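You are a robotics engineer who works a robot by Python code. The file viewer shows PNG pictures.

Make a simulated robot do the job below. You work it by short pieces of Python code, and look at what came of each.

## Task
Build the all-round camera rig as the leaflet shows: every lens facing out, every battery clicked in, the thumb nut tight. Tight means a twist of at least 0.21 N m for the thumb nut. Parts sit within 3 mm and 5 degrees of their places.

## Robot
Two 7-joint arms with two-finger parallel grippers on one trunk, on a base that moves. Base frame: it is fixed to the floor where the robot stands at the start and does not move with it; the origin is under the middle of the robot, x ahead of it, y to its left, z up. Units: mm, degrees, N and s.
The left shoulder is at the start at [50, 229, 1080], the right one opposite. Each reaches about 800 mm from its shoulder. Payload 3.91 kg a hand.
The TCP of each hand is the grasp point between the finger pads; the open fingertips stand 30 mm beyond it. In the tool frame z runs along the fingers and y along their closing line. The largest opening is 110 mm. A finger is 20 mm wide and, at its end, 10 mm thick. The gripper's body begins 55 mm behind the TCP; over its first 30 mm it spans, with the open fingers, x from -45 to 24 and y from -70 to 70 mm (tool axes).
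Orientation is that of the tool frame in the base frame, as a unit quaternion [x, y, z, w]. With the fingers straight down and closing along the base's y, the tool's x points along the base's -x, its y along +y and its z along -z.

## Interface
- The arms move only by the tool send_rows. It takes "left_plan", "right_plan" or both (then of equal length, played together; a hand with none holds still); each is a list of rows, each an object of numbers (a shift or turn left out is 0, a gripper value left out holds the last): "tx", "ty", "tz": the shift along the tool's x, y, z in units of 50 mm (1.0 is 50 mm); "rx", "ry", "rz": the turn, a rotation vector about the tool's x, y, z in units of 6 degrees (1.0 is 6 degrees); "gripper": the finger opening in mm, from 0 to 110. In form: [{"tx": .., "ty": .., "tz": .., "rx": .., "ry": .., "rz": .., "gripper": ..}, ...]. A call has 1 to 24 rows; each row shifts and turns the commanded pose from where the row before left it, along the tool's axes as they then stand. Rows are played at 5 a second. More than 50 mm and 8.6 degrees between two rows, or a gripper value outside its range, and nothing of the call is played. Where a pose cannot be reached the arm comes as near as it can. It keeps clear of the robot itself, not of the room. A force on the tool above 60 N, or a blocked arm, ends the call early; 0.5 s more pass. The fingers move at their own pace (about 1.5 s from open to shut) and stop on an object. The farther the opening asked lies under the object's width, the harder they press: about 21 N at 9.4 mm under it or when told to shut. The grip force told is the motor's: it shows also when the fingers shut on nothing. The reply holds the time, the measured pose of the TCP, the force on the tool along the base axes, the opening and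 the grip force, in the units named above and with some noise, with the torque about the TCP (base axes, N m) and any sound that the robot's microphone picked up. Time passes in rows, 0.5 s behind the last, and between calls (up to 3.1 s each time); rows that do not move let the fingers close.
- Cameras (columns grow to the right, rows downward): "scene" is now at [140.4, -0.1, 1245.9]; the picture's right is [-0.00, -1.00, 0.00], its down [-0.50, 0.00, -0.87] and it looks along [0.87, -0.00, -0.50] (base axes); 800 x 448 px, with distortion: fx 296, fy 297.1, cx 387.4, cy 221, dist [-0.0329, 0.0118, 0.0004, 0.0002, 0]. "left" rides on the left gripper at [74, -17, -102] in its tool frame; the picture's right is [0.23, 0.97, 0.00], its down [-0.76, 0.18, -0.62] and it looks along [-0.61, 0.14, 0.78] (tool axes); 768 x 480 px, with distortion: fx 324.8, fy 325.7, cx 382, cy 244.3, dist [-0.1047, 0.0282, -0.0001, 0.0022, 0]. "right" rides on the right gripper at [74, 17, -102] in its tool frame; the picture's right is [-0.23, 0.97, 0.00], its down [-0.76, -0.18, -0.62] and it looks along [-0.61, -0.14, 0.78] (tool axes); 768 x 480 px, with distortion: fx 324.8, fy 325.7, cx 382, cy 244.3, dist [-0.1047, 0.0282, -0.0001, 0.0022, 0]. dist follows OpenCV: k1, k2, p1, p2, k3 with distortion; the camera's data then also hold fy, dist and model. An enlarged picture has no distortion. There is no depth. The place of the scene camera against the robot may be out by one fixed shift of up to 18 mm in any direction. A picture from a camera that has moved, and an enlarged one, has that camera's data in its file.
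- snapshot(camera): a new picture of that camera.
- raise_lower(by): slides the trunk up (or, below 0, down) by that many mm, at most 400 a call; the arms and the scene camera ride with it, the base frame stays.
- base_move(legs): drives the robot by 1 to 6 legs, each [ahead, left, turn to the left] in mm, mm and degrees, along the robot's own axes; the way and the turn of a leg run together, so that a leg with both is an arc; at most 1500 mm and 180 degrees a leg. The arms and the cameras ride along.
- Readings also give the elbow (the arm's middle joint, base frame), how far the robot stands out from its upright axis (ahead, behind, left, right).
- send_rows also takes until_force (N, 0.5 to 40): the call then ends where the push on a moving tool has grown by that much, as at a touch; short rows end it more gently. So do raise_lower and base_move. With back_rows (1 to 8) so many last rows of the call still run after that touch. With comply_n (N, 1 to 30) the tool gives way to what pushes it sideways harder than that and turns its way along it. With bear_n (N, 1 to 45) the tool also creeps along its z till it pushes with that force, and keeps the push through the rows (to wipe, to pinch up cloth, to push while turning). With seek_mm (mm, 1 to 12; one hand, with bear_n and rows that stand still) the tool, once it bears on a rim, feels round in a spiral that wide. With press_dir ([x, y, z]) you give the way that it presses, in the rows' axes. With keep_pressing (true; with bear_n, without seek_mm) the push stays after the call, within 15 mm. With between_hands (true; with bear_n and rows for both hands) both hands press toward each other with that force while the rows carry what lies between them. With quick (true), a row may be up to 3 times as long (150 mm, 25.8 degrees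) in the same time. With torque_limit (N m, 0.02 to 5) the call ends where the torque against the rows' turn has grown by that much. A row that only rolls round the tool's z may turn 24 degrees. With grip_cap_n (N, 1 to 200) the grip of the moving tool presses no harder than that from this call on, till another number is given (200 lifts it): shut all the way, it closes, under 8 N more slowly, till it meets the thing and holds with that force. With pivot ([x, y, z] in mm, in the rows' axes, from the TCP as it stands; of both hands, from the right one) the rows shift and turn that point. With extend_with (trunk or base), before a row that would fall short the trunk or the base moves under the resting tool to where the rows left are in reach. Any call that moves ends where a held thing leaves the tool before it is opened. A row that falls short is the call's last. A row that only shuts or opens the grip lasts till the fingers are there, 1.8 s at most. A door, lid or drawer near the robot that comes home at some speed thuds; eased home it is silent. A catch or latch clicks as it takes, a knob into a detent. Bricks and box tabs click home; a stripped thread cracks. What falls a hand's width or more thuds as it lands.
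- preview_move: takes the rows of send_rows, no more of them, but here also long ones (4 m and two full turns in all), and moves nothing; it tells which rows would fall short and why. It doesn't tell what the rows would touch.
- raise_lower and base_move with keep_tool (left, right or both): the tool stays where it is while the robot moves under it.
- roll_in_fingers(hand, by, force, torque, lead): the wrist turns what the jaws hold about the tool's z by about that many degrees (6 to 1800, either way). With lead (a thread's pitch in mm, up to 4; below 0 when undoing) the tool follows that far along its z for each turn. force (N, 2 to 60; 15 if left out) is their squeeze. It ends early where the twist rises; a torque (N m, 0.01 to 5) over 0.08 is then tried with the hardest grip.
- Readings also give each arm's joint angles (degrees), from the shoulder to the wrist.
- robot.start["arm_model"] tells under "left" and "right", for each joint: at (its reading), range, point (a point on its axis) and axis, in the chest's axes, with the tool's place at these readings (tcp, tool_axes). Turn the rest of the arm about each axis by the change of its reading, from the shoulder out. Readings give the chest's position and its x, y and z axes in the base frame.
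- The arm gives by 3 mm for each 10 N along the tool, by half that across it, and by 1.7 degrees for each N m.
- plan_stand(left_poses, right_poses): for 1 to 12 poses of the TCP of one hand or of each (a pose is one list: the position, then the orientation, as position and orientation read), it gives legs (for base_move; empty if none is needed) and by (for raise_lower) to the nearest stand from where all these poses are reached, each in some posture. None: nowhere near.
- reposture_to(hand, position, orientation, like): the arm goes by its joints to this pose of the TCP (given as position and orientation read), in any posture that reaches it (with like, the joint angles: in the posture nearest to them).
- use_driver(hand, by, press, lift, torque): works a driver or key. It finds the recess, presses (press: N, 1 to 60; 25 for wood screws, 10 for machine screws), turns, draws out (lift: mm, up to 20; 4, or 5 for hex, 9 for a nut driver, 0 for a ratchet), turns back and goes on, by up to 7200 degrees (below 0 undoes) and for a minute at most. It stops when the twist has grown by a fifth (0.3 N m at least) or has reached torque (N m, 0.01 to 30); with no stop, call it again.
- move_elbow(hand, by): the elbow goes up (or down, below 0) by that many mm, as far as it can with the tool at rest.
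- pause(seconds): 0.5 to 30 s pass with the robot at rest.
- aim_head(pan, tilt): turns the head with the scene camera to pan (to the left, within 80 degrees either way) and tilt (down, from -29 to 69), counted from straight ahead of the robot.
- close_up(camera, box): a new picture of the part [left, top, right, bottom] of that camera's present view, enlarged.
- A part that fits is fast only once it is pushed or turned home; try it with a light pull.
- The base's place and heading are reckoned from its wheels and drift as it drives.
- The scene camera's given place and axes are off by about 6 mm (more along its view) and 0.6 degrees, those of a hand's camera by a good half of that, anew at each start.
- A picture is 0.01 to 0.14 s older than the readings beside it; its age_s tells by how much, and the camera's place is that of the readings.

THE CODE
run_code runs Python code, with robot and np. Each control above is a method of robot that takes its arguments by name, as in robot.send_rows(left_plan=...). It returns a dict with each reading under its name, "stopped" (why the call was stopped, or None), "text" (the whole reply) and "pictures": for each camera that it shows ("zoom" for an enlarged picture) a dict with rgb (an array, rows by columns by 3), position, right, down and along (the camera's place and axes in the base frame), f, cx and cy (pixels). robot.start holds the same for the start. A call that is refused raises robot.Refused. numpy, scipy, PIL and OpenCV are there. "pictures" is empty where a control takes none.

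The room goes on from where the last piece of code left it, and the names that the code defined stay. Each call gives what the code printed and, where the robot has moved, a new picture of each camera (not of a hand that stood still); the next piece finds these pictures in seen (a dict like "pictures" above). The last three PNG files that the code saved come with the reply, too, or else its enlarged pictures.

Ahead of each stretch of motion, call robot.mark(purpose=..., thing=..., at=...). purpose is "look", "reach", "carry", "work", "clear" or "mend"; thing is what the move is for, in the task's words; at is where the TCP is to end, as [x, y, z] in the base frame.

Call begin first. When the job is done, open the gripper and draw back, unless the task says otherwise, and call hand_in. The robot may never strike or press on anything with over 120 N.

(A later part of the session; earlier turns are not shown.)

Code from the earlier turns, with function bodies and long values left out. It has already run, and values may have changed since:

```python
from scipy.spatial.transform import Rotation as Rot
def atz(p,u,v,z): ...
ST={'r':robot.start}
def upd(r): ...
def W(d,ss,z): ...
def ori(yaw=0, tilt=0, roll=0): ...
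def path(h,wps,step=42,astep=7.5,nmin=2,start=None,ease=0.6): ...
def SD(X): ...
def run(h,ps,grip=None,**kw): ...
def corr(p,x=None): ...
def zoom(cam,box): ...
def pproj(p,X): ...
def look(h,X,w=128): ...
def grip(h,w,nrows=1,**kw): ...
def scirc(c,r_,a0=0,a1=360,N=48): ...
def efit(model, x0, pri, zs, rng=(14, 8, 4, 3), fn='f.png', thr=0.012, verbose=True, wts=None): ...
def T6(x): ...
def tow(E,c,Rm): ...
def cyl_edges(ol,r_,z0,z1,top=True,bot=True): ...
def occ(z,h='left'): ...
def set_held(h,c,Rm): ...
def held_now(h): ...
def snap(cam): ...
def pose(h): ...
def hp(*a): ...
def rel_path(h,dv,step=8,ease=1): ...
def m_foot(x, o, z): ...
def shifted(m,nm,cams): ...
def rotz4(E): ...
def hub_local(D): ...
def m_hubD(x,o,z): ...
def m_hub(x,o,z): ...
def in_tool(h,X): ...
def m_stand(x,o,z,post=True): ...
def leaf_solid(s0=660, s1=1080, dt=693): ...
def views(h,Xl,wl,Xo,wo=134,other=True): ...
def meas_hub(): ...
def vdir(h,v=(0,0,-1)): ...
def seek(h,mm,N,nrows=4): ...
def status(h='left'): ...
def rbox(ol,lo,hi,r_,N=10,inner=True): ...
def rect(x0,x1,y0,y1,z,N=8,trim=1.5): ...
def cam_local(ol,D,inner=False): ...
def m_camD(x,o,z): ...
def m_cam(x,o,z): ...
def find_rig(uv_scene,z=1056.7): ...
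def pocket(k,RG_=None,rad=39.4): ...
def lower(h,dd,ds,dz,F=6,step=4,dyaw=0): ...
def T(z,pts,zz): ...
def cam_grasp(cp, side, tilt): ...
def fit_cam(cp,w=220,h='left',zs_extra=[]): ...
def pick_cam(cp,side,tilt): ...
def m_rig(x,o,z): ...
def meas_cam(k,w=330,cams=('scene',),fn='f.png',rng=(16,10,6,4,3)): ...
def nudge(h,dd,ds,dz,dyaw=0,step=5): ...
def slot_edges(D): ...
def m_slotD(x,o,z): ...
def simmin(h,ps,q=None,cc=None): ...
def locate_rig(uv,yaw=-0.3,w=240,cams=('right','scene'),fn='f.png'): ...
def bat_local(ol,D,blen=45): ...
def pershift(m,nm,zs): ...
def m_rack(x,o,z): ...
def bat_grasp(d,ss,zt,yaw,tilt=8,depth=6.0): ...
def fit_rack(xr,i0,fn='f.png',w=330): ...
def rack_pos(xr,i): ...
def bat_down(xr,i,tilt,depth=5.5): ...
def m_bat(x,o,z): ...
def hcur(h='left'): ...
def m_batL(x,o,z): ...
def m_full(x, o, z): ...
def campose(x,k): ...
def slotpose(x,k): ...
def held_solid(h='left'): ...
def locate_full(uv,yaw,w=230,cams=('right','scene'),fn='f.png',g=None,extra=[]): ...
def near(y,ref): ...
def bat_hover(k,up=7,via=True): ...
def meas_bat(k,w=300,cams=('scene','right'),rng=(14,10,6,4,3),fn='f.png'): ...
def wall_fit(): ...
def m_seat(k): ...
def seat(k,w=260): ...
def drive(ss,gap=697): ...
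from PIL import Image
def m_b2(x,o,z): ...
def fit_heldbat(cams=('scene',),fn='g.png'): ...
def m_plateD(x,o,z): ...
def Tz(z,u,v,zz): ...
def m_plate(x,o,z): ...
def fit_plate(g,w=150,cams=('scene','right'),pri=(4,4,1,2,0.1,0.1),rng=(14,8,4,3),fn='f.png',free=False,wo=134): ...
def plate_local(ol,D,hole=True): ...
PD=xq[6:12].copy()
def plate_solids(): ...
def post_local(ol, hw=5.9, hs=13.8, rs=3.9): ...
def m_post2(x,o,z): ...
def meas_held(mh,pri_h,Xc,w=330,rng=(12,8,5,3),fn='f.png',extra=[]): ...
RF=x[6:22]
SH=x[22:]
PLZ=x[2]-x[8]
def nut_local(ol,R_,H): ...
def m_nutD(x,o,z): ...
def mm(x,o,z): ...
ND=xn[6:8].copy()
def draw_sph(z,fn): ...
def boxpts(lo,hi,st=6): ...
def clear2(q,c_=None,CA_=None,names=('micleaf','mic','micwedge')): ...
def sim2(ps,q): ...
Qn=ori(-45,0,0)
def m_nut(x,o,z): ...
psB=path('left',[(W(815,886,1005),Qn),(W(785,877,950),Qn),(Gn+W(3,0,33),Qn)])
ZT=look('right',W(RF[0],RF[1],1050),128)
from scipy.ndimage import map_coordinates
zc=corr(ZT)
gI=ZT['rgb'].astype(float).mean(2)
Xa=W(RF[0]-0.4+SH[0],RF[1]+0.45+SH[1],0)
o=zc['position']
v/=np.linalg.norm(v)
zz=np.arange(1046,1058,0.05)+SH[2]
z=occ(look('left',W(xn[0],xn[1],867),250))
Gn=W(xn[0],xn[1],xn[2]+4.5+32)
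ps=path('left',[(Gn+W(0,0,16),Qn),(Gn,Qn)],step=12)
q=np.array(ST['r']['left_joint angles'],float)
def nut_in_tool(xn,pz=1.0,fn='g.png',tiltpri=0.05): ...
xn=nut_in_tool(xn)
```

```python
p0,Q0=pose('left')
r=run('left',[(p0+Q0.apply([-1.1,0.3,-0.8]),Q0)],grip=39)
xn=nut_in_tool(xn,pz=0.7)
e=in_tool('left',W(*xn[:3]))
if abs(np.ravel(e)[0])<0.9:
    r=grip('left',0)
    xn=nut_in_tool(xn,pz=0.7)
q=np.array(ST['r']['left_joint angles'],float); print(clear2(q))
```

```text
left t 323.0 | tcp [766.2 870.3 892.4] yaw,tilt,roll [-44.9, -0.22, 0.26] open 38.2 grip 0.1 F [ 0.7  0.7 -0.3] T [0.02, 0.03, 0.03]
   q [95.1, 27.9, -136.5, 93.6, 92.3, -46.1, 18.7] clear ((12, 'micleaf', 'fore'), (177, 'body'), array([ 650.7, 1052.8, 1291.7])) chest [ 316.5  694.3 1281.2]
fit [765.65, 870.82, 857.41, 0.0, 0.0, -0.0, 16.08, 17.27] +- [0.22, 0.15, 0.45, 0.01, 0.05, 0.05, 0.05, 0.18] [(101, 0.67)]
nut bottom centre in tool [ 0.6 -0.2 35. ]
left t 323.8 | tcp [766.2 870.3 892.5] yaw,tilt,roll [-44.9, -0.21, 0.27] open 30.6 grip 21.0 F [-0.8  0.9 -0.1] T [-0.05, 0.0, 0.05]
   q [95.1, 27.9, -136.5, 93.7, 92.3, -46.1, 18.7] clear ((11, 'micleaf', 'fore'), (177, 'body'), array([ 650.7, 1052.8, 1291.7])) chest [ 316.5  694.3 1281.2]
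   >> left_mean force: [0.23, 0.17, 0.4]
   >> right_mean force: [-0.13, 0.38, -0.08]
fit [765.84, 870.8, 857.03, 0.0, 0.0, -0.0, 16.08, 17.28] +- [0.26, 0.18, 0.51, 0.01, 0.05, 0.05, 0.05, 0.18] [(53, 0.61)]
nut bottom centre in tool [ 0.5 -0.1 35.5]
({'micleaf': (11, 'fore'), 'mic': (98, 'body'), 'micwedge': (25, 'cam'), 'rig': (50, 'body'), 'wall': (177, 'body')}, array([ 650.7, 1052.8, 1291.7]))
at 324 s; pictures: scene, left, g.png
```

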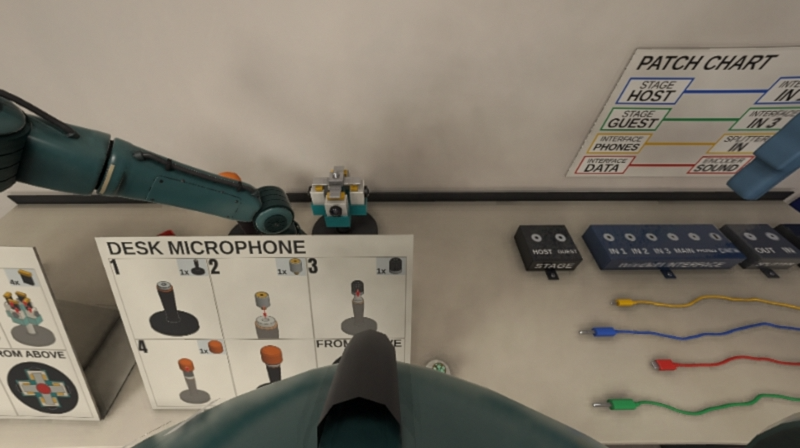

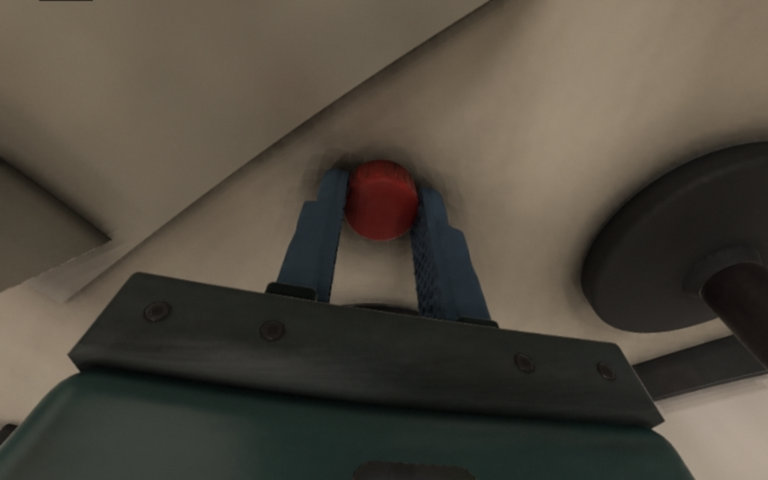

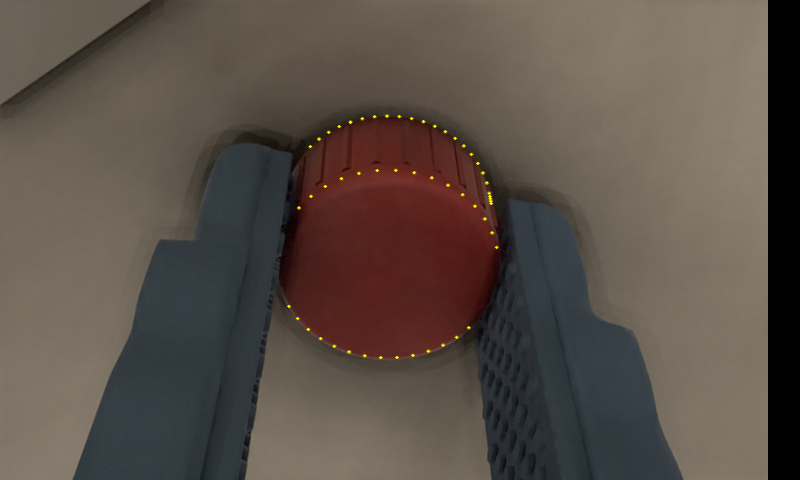

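```python
p0,Q0=pose('left')
cn=p0+Q0.apply([0.55,-0.1,35.2])
set_held('left',cn,T6([0,0,0,-44.9,0,0])[1])
print(held_now('left'))
STUD=np.array([RF[0]-0.4,RF[1]+0.45,RF[2]+99.4]); print(STUD)
Hh=hp(STUD[0],STUD[1],STUD[2]+9,60,0,0)
ps=path('left',[(W(772,872,925),Qn),(W(788,877,952),Qn),(W(817,886,1008),Qn),(W(838,870,1095),ori(-25,0,0)),(W(876,806,1122),ori(30,0,0)),Hh])
print(len(ps))
q2=sim2(ps,q.copy())
```

```text
[765.8 870.9 857.3 -44.9   0.    0. ]
[ 894.9  782.4 1057.3]
18
[770. 871. 918.] e 0.0 {'micleaf': (24, 'fore'), 'mic': (93, 'body'), 'micwedge': (39, 'cam'), 'rig': (47, 'body'), 'wall': (172, 'body')} elb 1306.0 [  98   29 -135   95   95  -48   17]
[789. 877. 954.] e 0.0 {'micleaf': (34, 'cam'), 'mic': (75, 'body'), 'micwedge': (71, 'cam'), 'rig': (38, 'body'), 'wall': (153, 'body')} elb 1324.0 [ 102   31 -133   94   99  -53   12]
[811. 886. 991.] e 0.0 {'micleaf': (35, 'cam'), 'mic': (55, 'body'), 'micwedge': (107, 'cam'), 'rig': (44, 'body'), 'wall': (132, 'body')} elb 1339.0 [ 105   32 -131   91  104  -57    6]
[ 822.  884. 1028.] e 0.0 {'micleaf': (41, 'cam'), 'mic': (56, 'body'), 'micwedge': (136, 'cam'), 'rig': (52, 'tip'), 'wall': (122, 'body')} elb 1355.0 [ 109   32 -130   90  108  -62    8]
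[ 830.  878. 1068.] e 0.0 {'micleaf': (62, 'cam'), 'mic': (80, 'body'), 'micwedge': (167, 'cam'), 'rig': (49, 'tip'), 'wall': (117, 'body')} elb 1374.0 [ 112   31 -128   89  111  -66   14]
[ 837.  871. 1094.] e 0.0 {'micleaf': (82, 'cam'), 'mic': (103, 'body'), 'micwedge': (190, 'cam'), 'rig': (55, 'tip'), 'wall': (115, 'body')} elb 1386.0 [ 115   30 -127   87  114  -69   20]
[ 843.  863. 1101.] e 0.0 {'micleaf': (90, 'cam'), 'mic': (111, 'body'), 'micwedge': (198, 'cam'), 'rig': (52, 'tip'), 'wall': (114, 'body')} elb 1389.0 [ 115   28 -127   85  116  -69   27]
[ 849.  854. 1107.] e 0.0 {'micleaf': (98, 'cam'), 'mic': (117, 'body'), 'micwedge': (206, 'cam'), 'rig': (50, 'tip'), 'wall': (115, 'body')} elb 1393.0 [ 115   26 -127   82  118  -70   33]
[ 854.  845. 1112.] e 0.0 {'micleaf': (106, 'cam'), 'mic': (124, 'body'), 'micwedge': (213, 'cam'), 'rig': (49, 'tip'), 'wall': (117, 'body')} elb 1395.0 [ 116   24 -128   80  119  -70   40]
[ 859.  835. 1116.] e 0.0 {'micleaf': (114, 'cam'), 'mic': (130, 'body'), 'micwedge': (221, 'cam'), 'rig': (50, 'tip'), 'wall': (111, 'body')} elb 1398.0 [ 116   22 -128   78  121  -70   48]
[ 864.  826. 1119.] e 0.0 {'micleaf': (121, 'cam'), 'mic': (136, 'body'), 'micwedge': (228, 'tip'), 'rig': (48, 'tip'), 'wall': (99, 'body')} elb 1399.0 [ 116   20 -128   76  122  -71   54]
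[ 869.  817. 1121.] e 0.0 {'micleaf': (130, 'cam'), 'mic': (142, 'body'), 'micwedge': (233, 'tip'), 'rig': (42, 'tip'), 'wall': (87, 'body')} elb 1400.0 [ 116   17 -129   74  124  -71   61]
[ 874.  809. 1122.] e 0.0 {'micleaf': (138, 'cam'), 'mic': (148, 'body'), 'micwedge': (238, 'tip'), 'rig': (37, 'tip'), 'wall': (77, 'body')} elb 1400.0 [ 115   16 -129   72  125  -71   68]
[ 879.  803. 1122.] e 0.0 {'micleaf': (148, 'cam'), 'mic': (152, 'body'), 'micwedge': (243, 'tip'), 'rig': (33, 'tip'), 'wall': (67, 'body')} elb 1398.0 [ 115   14 -130   69  127  -71   75]
[ 884.  796. 1118.] e 0.0 {'micleaf': (149, 'body'), 'mic': (156, 'body'), 'micwedge': (244, 'body'), 'rig': (27, 'tip'), 'wall': (59, 'body')} elb 1396.0 [ 114   12 -131   67  128  -71   81]
[ 889.  791. 1113.] e 0.0 {'micleaf': (148, 'body'), 'mic': (158, 'body'), 'micwedge': (242, 'body'), 'rig': (20, 'tip'), 'wall': (51, 'body')} elb 1391.0 [ 113   10 -132   64  129  -71   88]
[ 893.  785. 1105.] e 0.0 {'micleaf': (146, 'body'), 'mic': (161, 'body'), 'micwedge': (238, 'body'), 'rig': (12, 'tip'), 'wall': (46, 'body')} elb 1386.0 [ 112    8 -133   62  131  -70   95]
[ 895.  783. 1102.] e 0.0 {'micleaf': (146, 'body'), 'mic': (163, 'body'), 'micwedge': (237, 'body'), 'rig': (9, 'tip'), 'wall': (43, 'body')} elb 1383.0 [ 112    8 -133   61  131  -70   98]
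at 324 s; pictures: none, as the robot has not moved
```

```python
robot.mark(purpose='carry',thing='thumb nut',at=(Hh[0]-W(0,0,12)).tolist())
r=run('left',ps)
q=np.array(ST['r']['left_joint angles'],float); print(clear2(q))
def stud_local(ol):
    E=[cyl_edges(ol,3.9,-11.5,-1.2,top=False,bot=False),scirc([0,0,0],3.1,N=16)]
    return np.vstack(E),[((-2.7,-2.7,-13),(2.7,2.7,-.5))]
def meas_nut(Xc=None,w=300,rng=(12,8,5,3),fn='f.png',stud=True,pn=(0.4,0.4,0.5,0.01,0.5,0.5),nut0=None,hold=True):
    h0=held_now('left') if nut0 is None else nut0
    if Xc is None: Xc=W(RF[0],RF[1],1045)
    zs=[occ(look('left',Xc,w)),occ(look('right',Xc,128)),occ(look('scene',Xc,134))]
    # x: nut 0:6, rig 6:22, shifts 22:28, plate offset d,s,z,yaw 28:32, stud offset 32:34
    def mm(x,o,z):
        sh=np.zeros(3)
        for j in (1,2):
            if z is zs[j]: sh=x[19+3*j:22+3*j]
        a=np.array(x[:6],float); b=np.array(x[6:22],float); a[:3]+=sh; b[:3]+=sh
        E1,s1=m_nut(a,o,z); E2,s2=m_full(b,o,z)
        E2=E2[E2[:,2]<b[2]+66]
        E3,s3=m_plate(np.r_[b[:4]+x[28:32],0,0],o,z)
        Es=[E1,E2,E3]; so=list(s1)+list(s2)+list(s3)
        if stud:
            c,Rm=T6([b[0]+x[32],b[1]+x[33],b[2]+99.4,0,0,0]); E4,s4=stud_local((o-c)@Rm)
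            Es.append(tow(E4,c,Rm)); so+=[(c,Rm,u,v) for u,v in s4]
        return np.vstack(Es),so
    x=efit(mm,np.r_[h0,RF[:16],SH,PO,SO],tuple(pn)+(3,3,1.5,1)+(0.2,0.2,0.3)*4+(2.5,)*6+(0.6,0.6,0.6,1.5,0.5,0.5),zs,rng=rng,fn=fn,verbose=False)
    print('nut',np.round(x[:6],2).tolist(),'rig',np.round(x[6:10],2).tolist(),'plate',np.round(x[28:32],2).tolist(),'stud',np.round(x[32:34],2).tolist())
    print('miss',np.round(x[6:8]+x[32:34]-x[:2],2),'bottom above tip %.2f'%(x[2]-x[8]-99.4),'gap to boss %.2f'%(x[2]-x[8]-x[30]-PD[4]))
    return x
PO=np.array([0,0,PLZ,0.4]); SO=np.array([-0.4,0.45])
x=meas_nut()
```

```text
left t 327.9 | tcp [ 896.5  782.9 1102.6] yaw,tilt,roll [59.96, -0.19, 0.22] open 30.6 grip 20.8 F [-0.2  0.2  0.2] T [-0.02, 0.0, -0.05]
   q [105.6, 11.9, -119.1, 60.6, 116.9, -76.6, 102.1] clear ((15, 'post', 'tip'), (44, 'body'), array([ 667.5,  965.9, 1354.6])) chest [ 316.6  693.5 1281.4]
({'micleaf': (147, 'body'), 'mic': (163, 'body'), 'micwedge': (238, 'body'), 'rig': (9, 'tip'), 'wall': (42, 'body')}, array([ 667.5,  965.9, 1354.6]))
nut [896.09, 782.29, 1067.59, 59.96, -0.36, -0.13] rig [894.96, 782.7, 957.44, -0.43] plate [0.03, 0.31, 75.41, 0.4] stud [-0.5, 0.49]
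miss [-1.6  0.9] bottom above tip 10.74 gap to boss 23.51
at 328 s; pictures: scene, left, f.png
```

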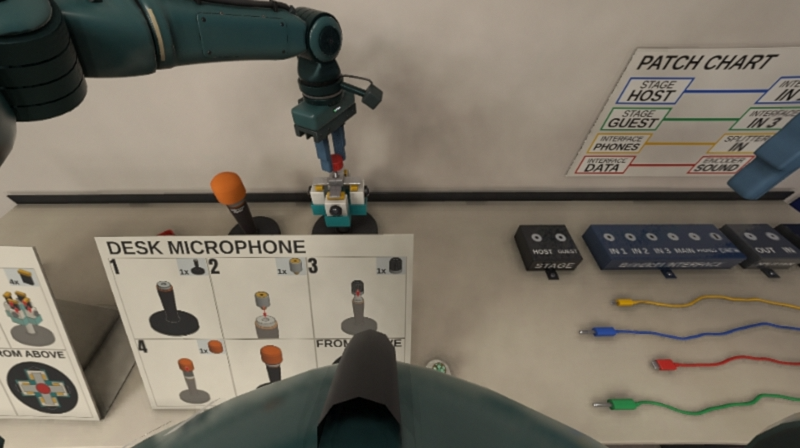

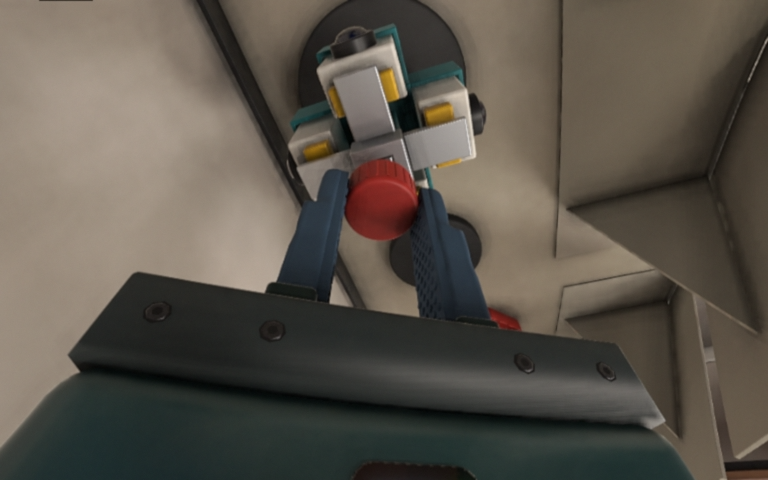

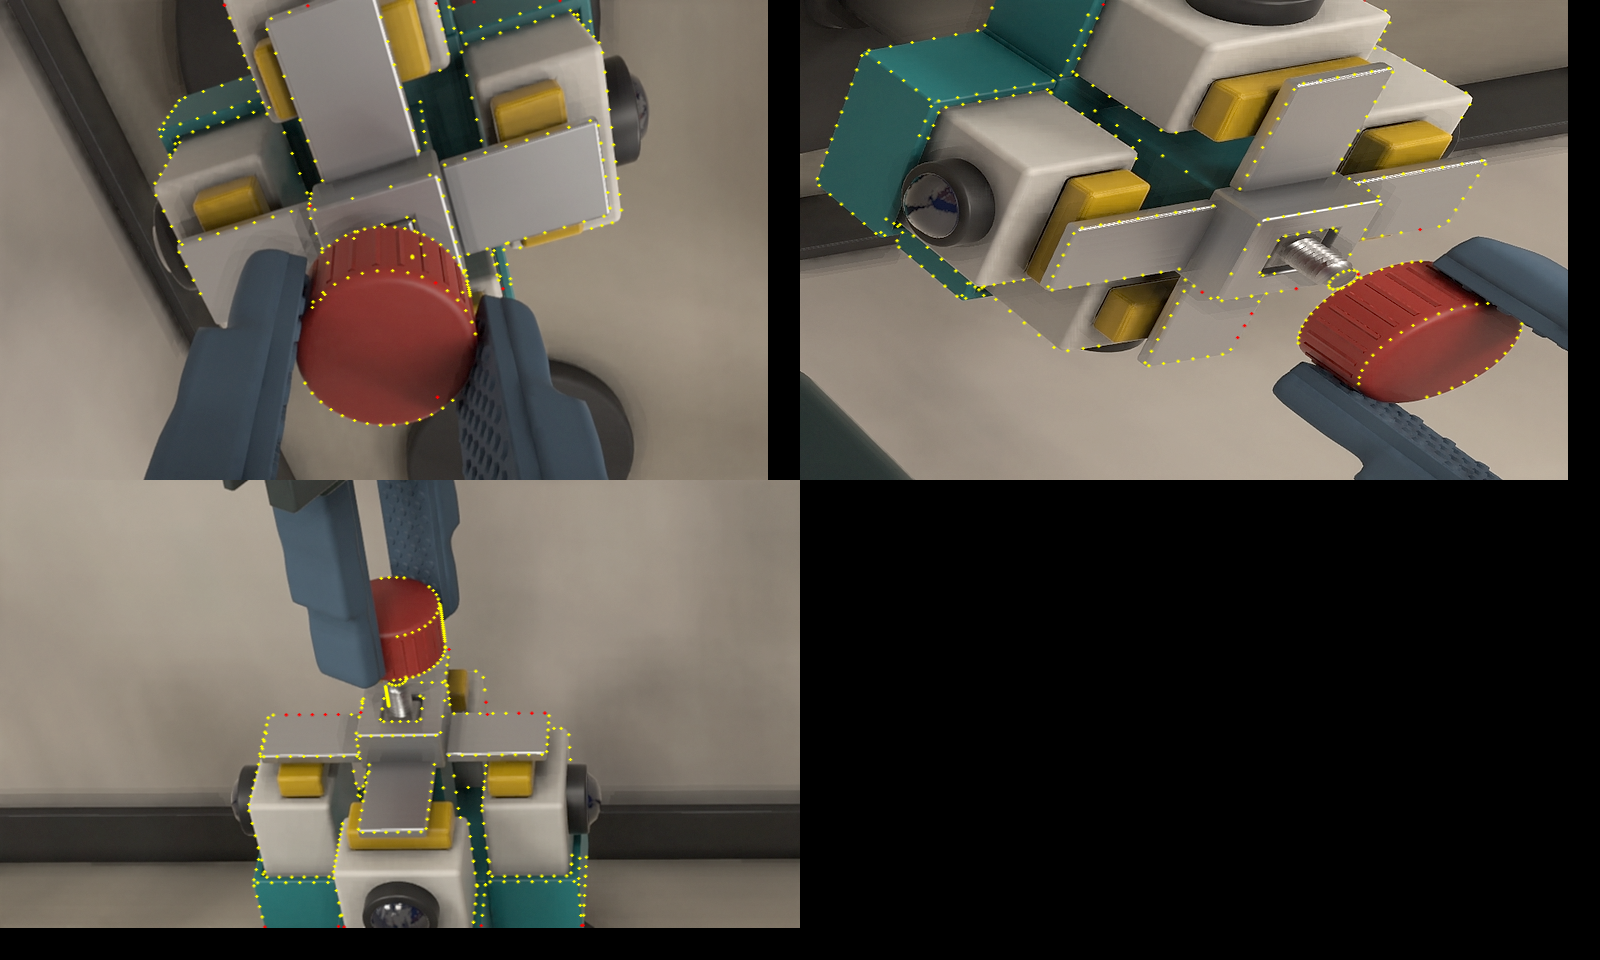

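```python
def keep(x,held=True):
    global RF,SH,PO,SO
    if held: set_held('left',*T6(x[:6]))
    RF=x[6:22].copy(); SH=x[22:28].copy(); PO=x[28:32].copy(); SO=x[32:34].copy()
keep(x)
r=nudge('left',-1.2,0.7,-8)
x=meas_nut()
```

```text
left t 328.5 | tcp [ 894.8  784.7 1094.1] yaw,tilt,roll [59.97, -0.13, 0.33] open 30.6 grip 20.5 F [-0.4  0.2  0.4] T [-0.02, 0.0, -0.01]
   q [105.1, 12.2, -119.2, 61.3, 116.3, -75.8, 102.4] clear ((9, 'post', 'tip'), (45, 'body'), array([ 668. ,  967.4, 1351.9])) chest [ 316.6  693.5 1281.4]
nut [894.27, 784.17, 1059.25, 59.98, -0.53, -0.1] rig [894.88, 784.09, 956.41, -0.39] plate [0.04, 0.44, 75.31, 0.45] stud [-0.5, 0.5]
miss [0.1 0.4] bottom above tip 3.44 gap to boss 16.32
at 329 s; pictures: scene, left, f.png
```

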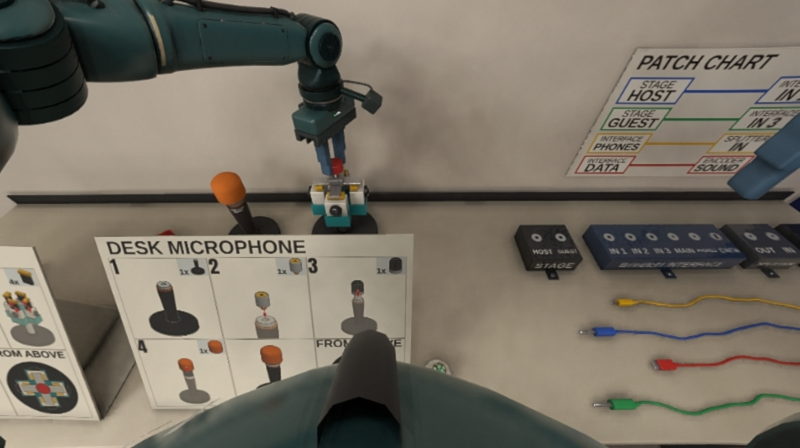

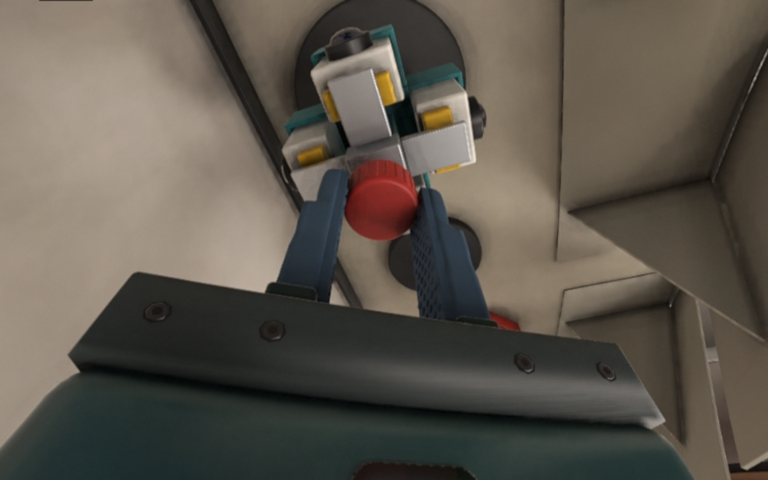

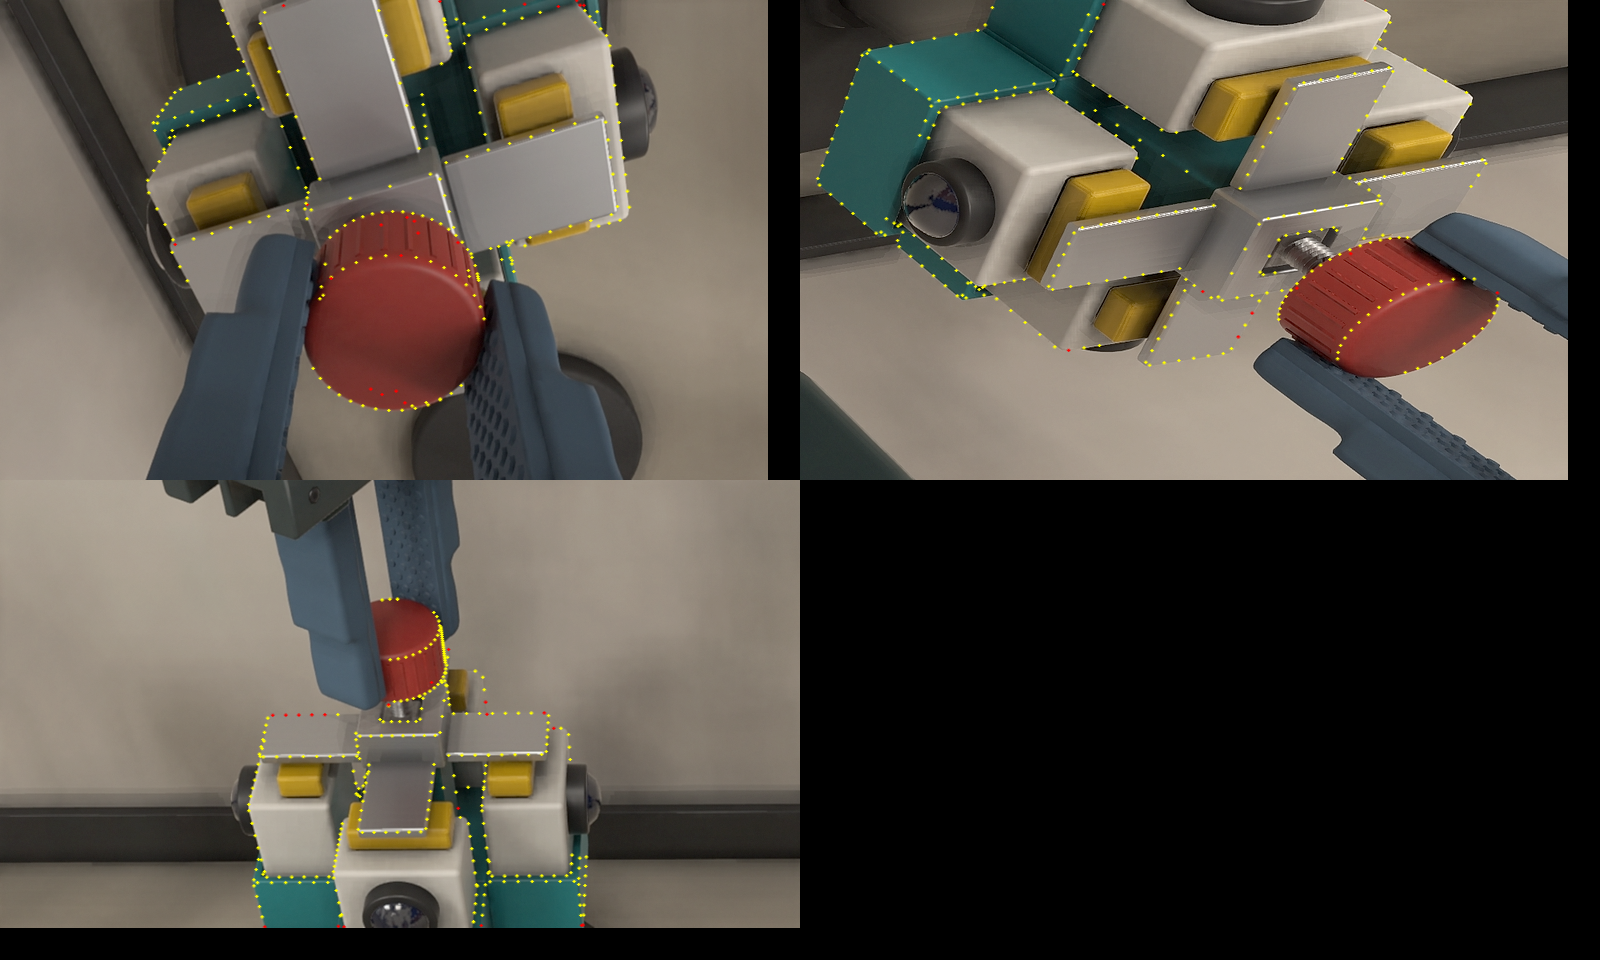

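```python
keep(x)
p0,Q0=pose('left')
ps=[(p0+W(0.1,0.3,-z_),Q0) for z_ in np.arange(2,17,2)]
r=run('left',ps,until_force=5)
print(r['stopped'])
x=meas_nut(pn=(0.4,0.4,1,0.01,0.7,0.7))
```

```text
left t 330.7 | tcp [ 895.4  785.2 1084.3] yaw,tilt,roll [59.99, -0.06, 0.34] open 30.6 grip 21.2 F [-0.5  0.1  0.8] T [0.06, 0.0, 0.02]
   q [103.8, 12.2, -119.2, 61.2, 115.5, -75.0, 102.5] clear ((-3, 'post', 'tip'), (45, 'body'), array([ 669.5,  967.3, 1345.1])) chest [ 316.6  693.3 1281.4]
   >> stopped in row 8 (left hand): the force on the tool changed by as much as was asked; the commanded pose now lies on the row's line, as far along as the tool got
stopped in row 8 (left hand): the force on the tool changed by as much as was asked; the commanded pose now lies on the row's line, as far along as the tool got
nut [894.98, 784.75, 1049.14, 59.99, -0.77, -0.22] rig [895.29, 784.18, 957.38, -0.35] plate [0.12, 0.45, 75.26, 0.31] stud [-0.5, 0.5]
miss [-0.2 -0.1] bottom above tip -7.64 gap to boss 5.29
at 331 s; pictures: scene, left, f.png
```

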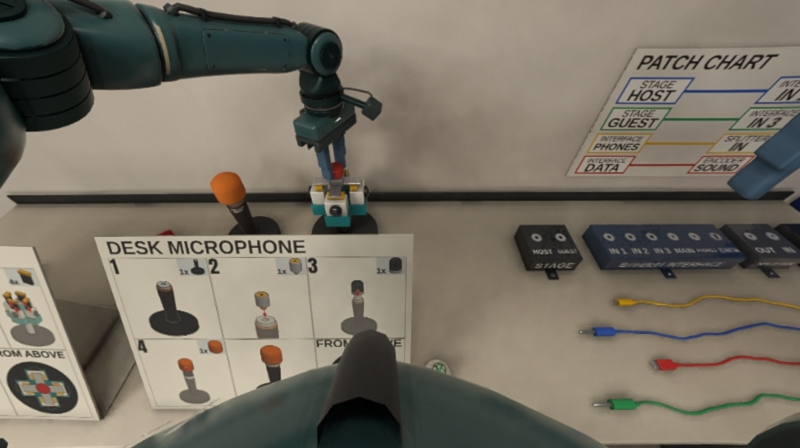

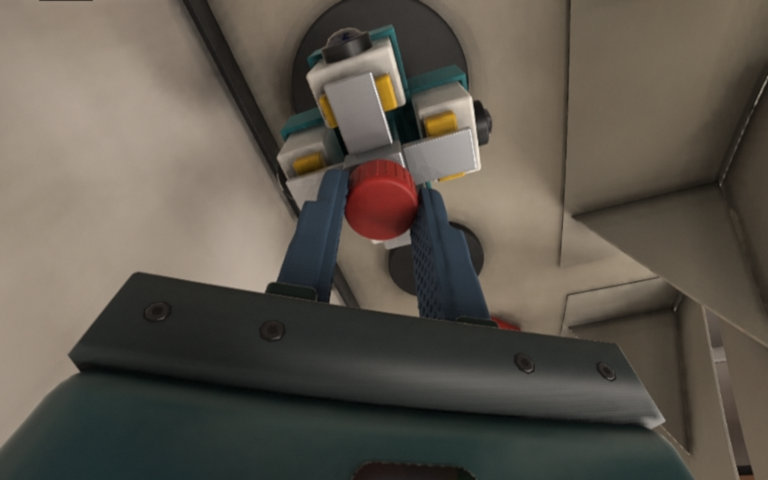

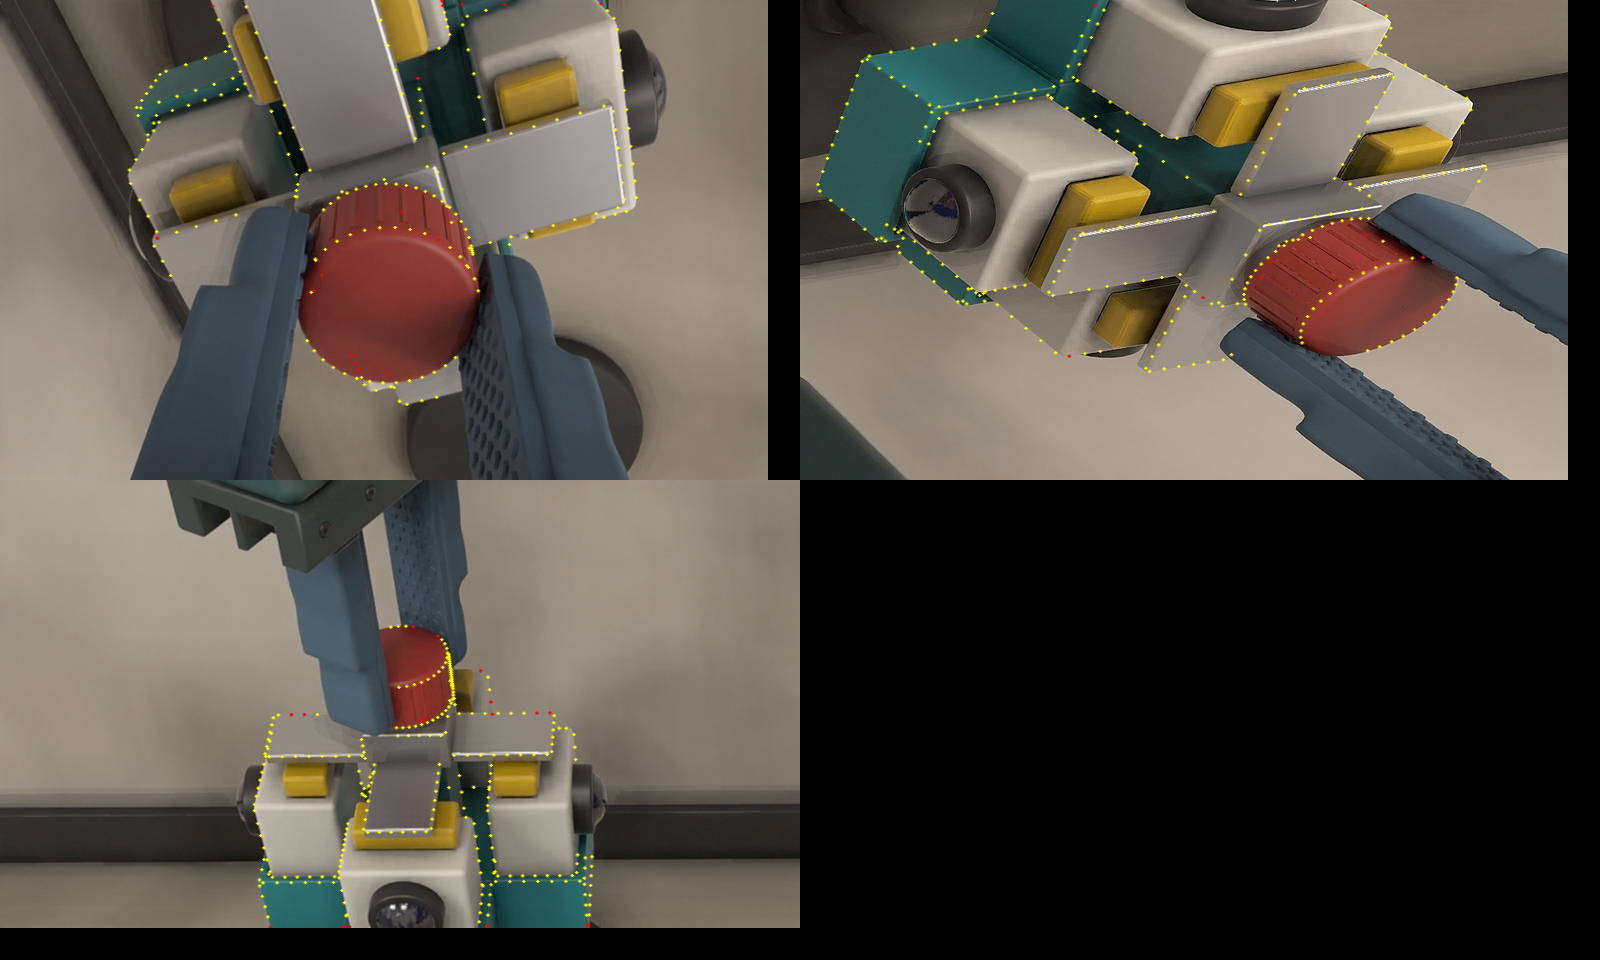

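```python
keep(x)
robot.mark(purpose='work',thing='thumb nut',at=(pose('left')[0]-W(0,0,5)).tolist())
r=upd(robot.send_rows(left_plan=[{'rz':3.0}]*8,bear_n=5,torque_limit=0.12)); status('left')
print(r['stopped'])
x=meas_nut(pn=(0.5,0.5,1,0.01,0.7,0.7),stud=False)
```

```text
left t 332.7 | tcp [ 893.6  781.1 1083.6] yaw,tilt,roll [-84.09, 0.07, -0.29] open 30.6 grip 21.1 F [ 0.1 -3.   2.8] T [0.02, -0.01, 0.0]
   q [95.0, 15.3, -101.4, 61.4, 99.4, -83.7, -38.5] clear ((-3, 'post', 'tip'), (52, 'body'), array([ 672.7,  981.3, 1304.2])) chest [ 316.5  692.9 1281.4]
None
nut [893.32, 781.56, 1048.36, -84.08, -0.56, -0.96] rig [893.68, 781.26, 957.27, -0.31] plate [0.33, 0.47, 75.1, 0.49] stud [-0.5, 0.5]
miss [-0.1  0.2] bottom above tip -8.31 gap to boss 4.77
at 333 s; pictures: scene, left, f.png
```

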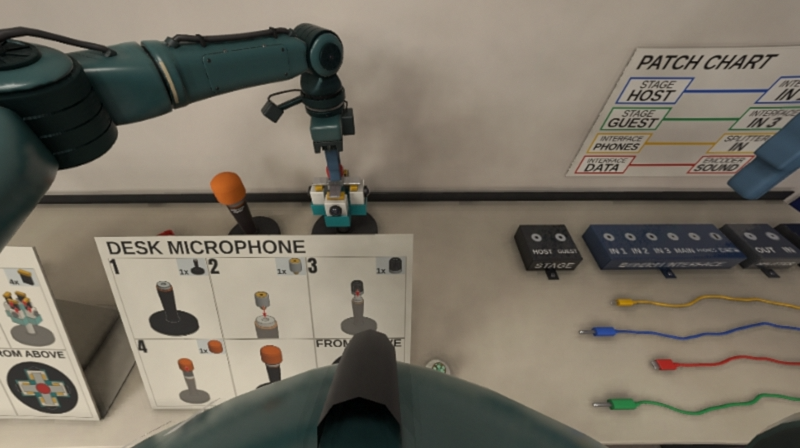

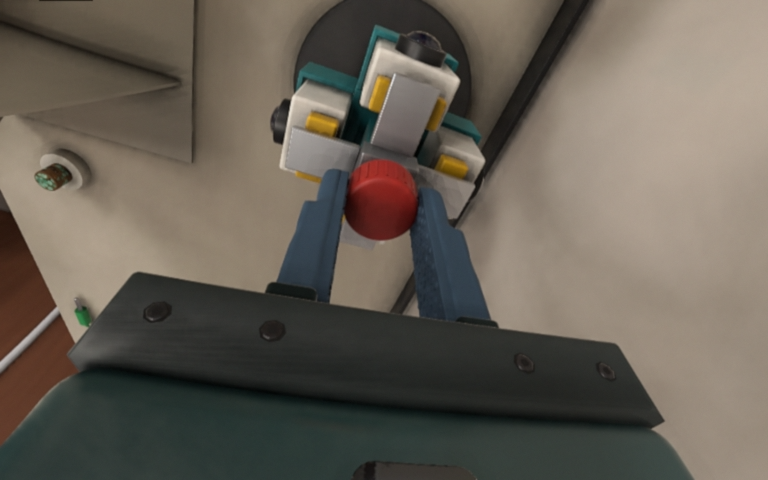

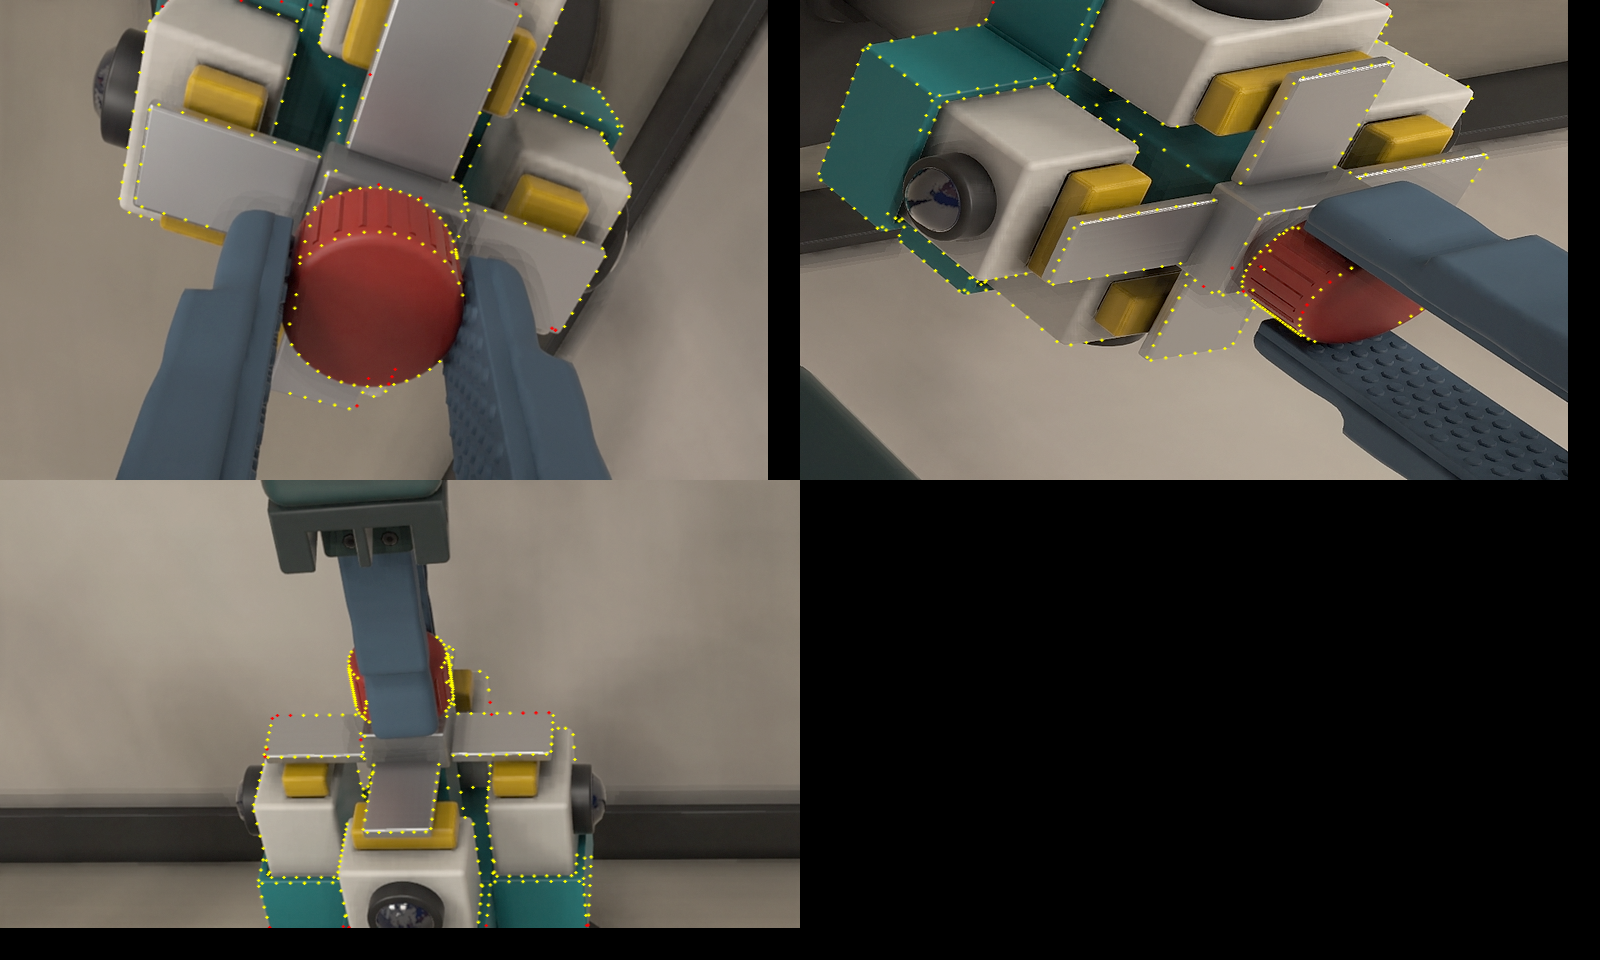

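```python
keep(x)
r=upd(robot.roll_in_fingers(hand='left',by=720,force=15,lead=1.25)); status('left')
print(r['stopped']); print(r['text'][:400])
def nut_free(gap):
    return np.r_[RF[0]+SO[0],RF[1]+SO[1],RF[2]+PO[2]+PD[4]+gap,0,0,0]
x=meas_nut(pn=(1,1,1.5,0.01,0.5,0.5),stud=False,nut0=nut_free(2.3))
print(in_tool('left',W(*x[:3])))
```

```text
left t 379.3 | tcp [ 894.6  782.4 1082.3] yaw,tilt,roll [-84.24, 0.18, -0.86] open 47.6 grip 0.0 F [ 0.1 -0.7 -0.1] T [0.0, 0.0, 0.0]
   q [71.1, 9.9, -53.2, 60.8, 56.8, -107.9, -44.1] clear ((-4, 'post', 'tip'), (51, 'body'), array([ 664.2,  958.2, 1192.7])) chest [ 316.2  695.1 1281.1]
   >> left_mean force: [0.15, -0.03, -0.09]
   >> right_mean force: [-0.16, 0.15, 0.13]
   >> the left forearm leant on something, up to 13 N
   >> fingers rolled: 720.0
   >> strokes: 6
None
t: 379.3
left_position: [1189.2, -1.5, 1082.4]
left_orientation: [0.89, 0.457, -0.005, -0.005]
left_wrist_force: [-0.4, -0.6, -0.1]
left_mean force: [0.15, -0.03, -0.09]
left_ft_torque: [0.0, 0.0, 0.0]
left_opening: 47.6
left_finger_force: 0.0
left_joint angles: [71.1, 9.9, -53.2, 60.8, 56.8, -107.9, -44.1]
left_elbow: [1130.5, 282.9, 1193.4]
right_position: [677.0, -140.3, 1294.9]
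right_orientati
nut [894.27, 781.95, 1045.69, -0.0, 0.14, 0.21] rig [894.44, 781.53, 956.94, -0.3] plate [0.08, 0.19, 75.4, 0.35] stud [-0.5, 0.5]
miss [-0.3  0.1] bottom above tip -10.66 gap to boss 2.13
[-0.3  0.2 36.6]
at 379 s; pictures: scene, left, f.png
```

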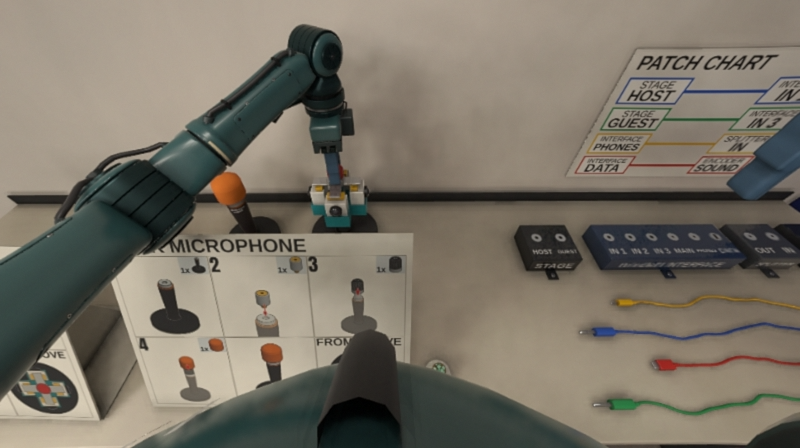

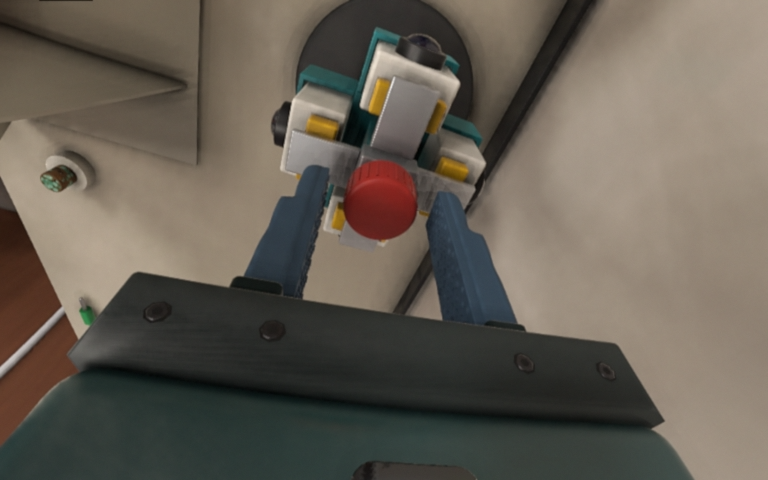

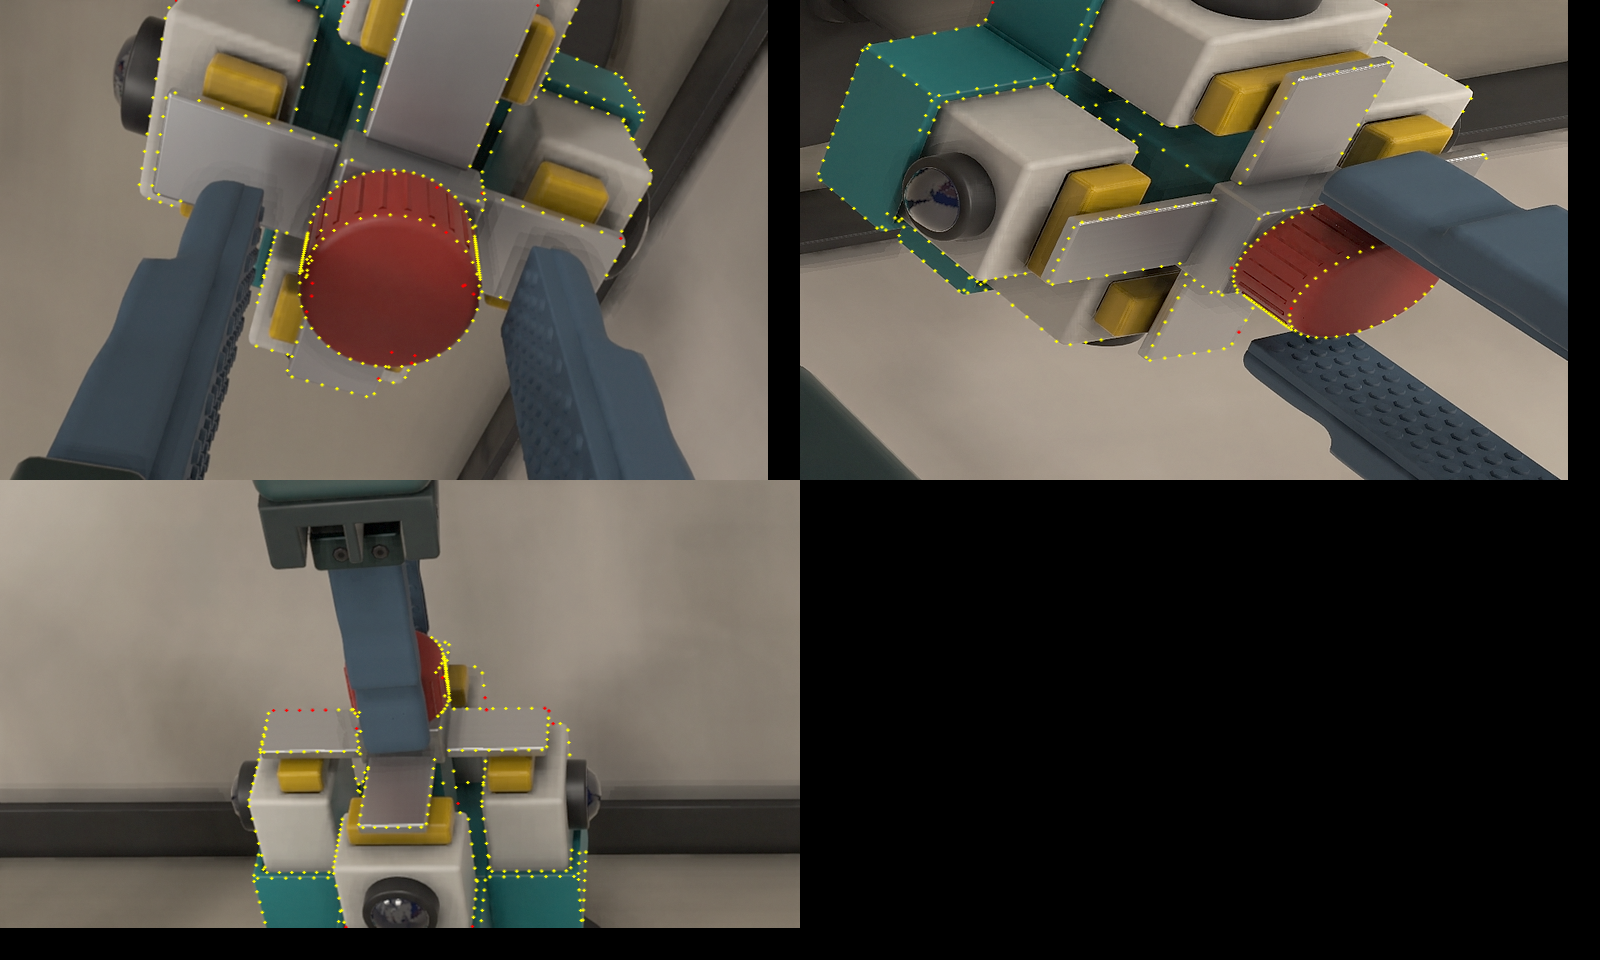

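```python
keep(x,held=False)
q=np.array(ST['r']['left_joint angles'],float); print(clear2(q))
print(r['text'][-700:])
z=zoom('scene',[40,100,340,268]); Image.fromarray(z['rgb']).save('a.png')
z=zoom('right',[560,0,768,130]); Image.fromarray(z['rgb']).save('b.png')
p=corr(snap('scene'))
print(SD(atz(p,413.5,234,1123)))
```

```text
({'micleaf': (21, 'upper'), 'mic': (148, 'cam'), 'micwedge': (117, 'upper'), 'rig': (-9, 'tip'), 'wall': (50, 'body')}, array([ 664.2,  958.2, 1192.7]))
right_position: [677.0, -140.3, 1294.9]
right_orientation: [0.356, 0.934, 0.0, 0.001]
right_wrist_force: [0.2, 0.2, 0.1]
right_mean force: [-0.16, 0.15, 0.13]
right_ft_torque: [-0.02, 0.0, 0.01]
right_opening: 109.8
right_finger_force: 0.0
right_joint angles: [156.6, 78.9, -118.6, 120.6, -59.6, 115.2, -134.5]
right_elbow: [409.1, -140.7, 1346.8]
the left forearm leant on something, up to 13 N
trunk travel left (down, up): [-501.0, 2.0]
robot x, y, heading: [696.4, 317.7, -41.6]
stands out: [637.0, 295.0, 341.0, 596.0]
chest position: [696.0, 314.1, 1281.1]
chest axes: [[0.7453, -0.6667, 0.0], [0.6667, 0.7453, 0.0], [0.0, 0.0, 1.0]]
head pan, tilt: [0.1, 48.0]
fingers rolled: 720.0
strokes: 6
[[ 680.6  651.2 1123. ]]
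at 379 s; pictures: a.png, b.png
```

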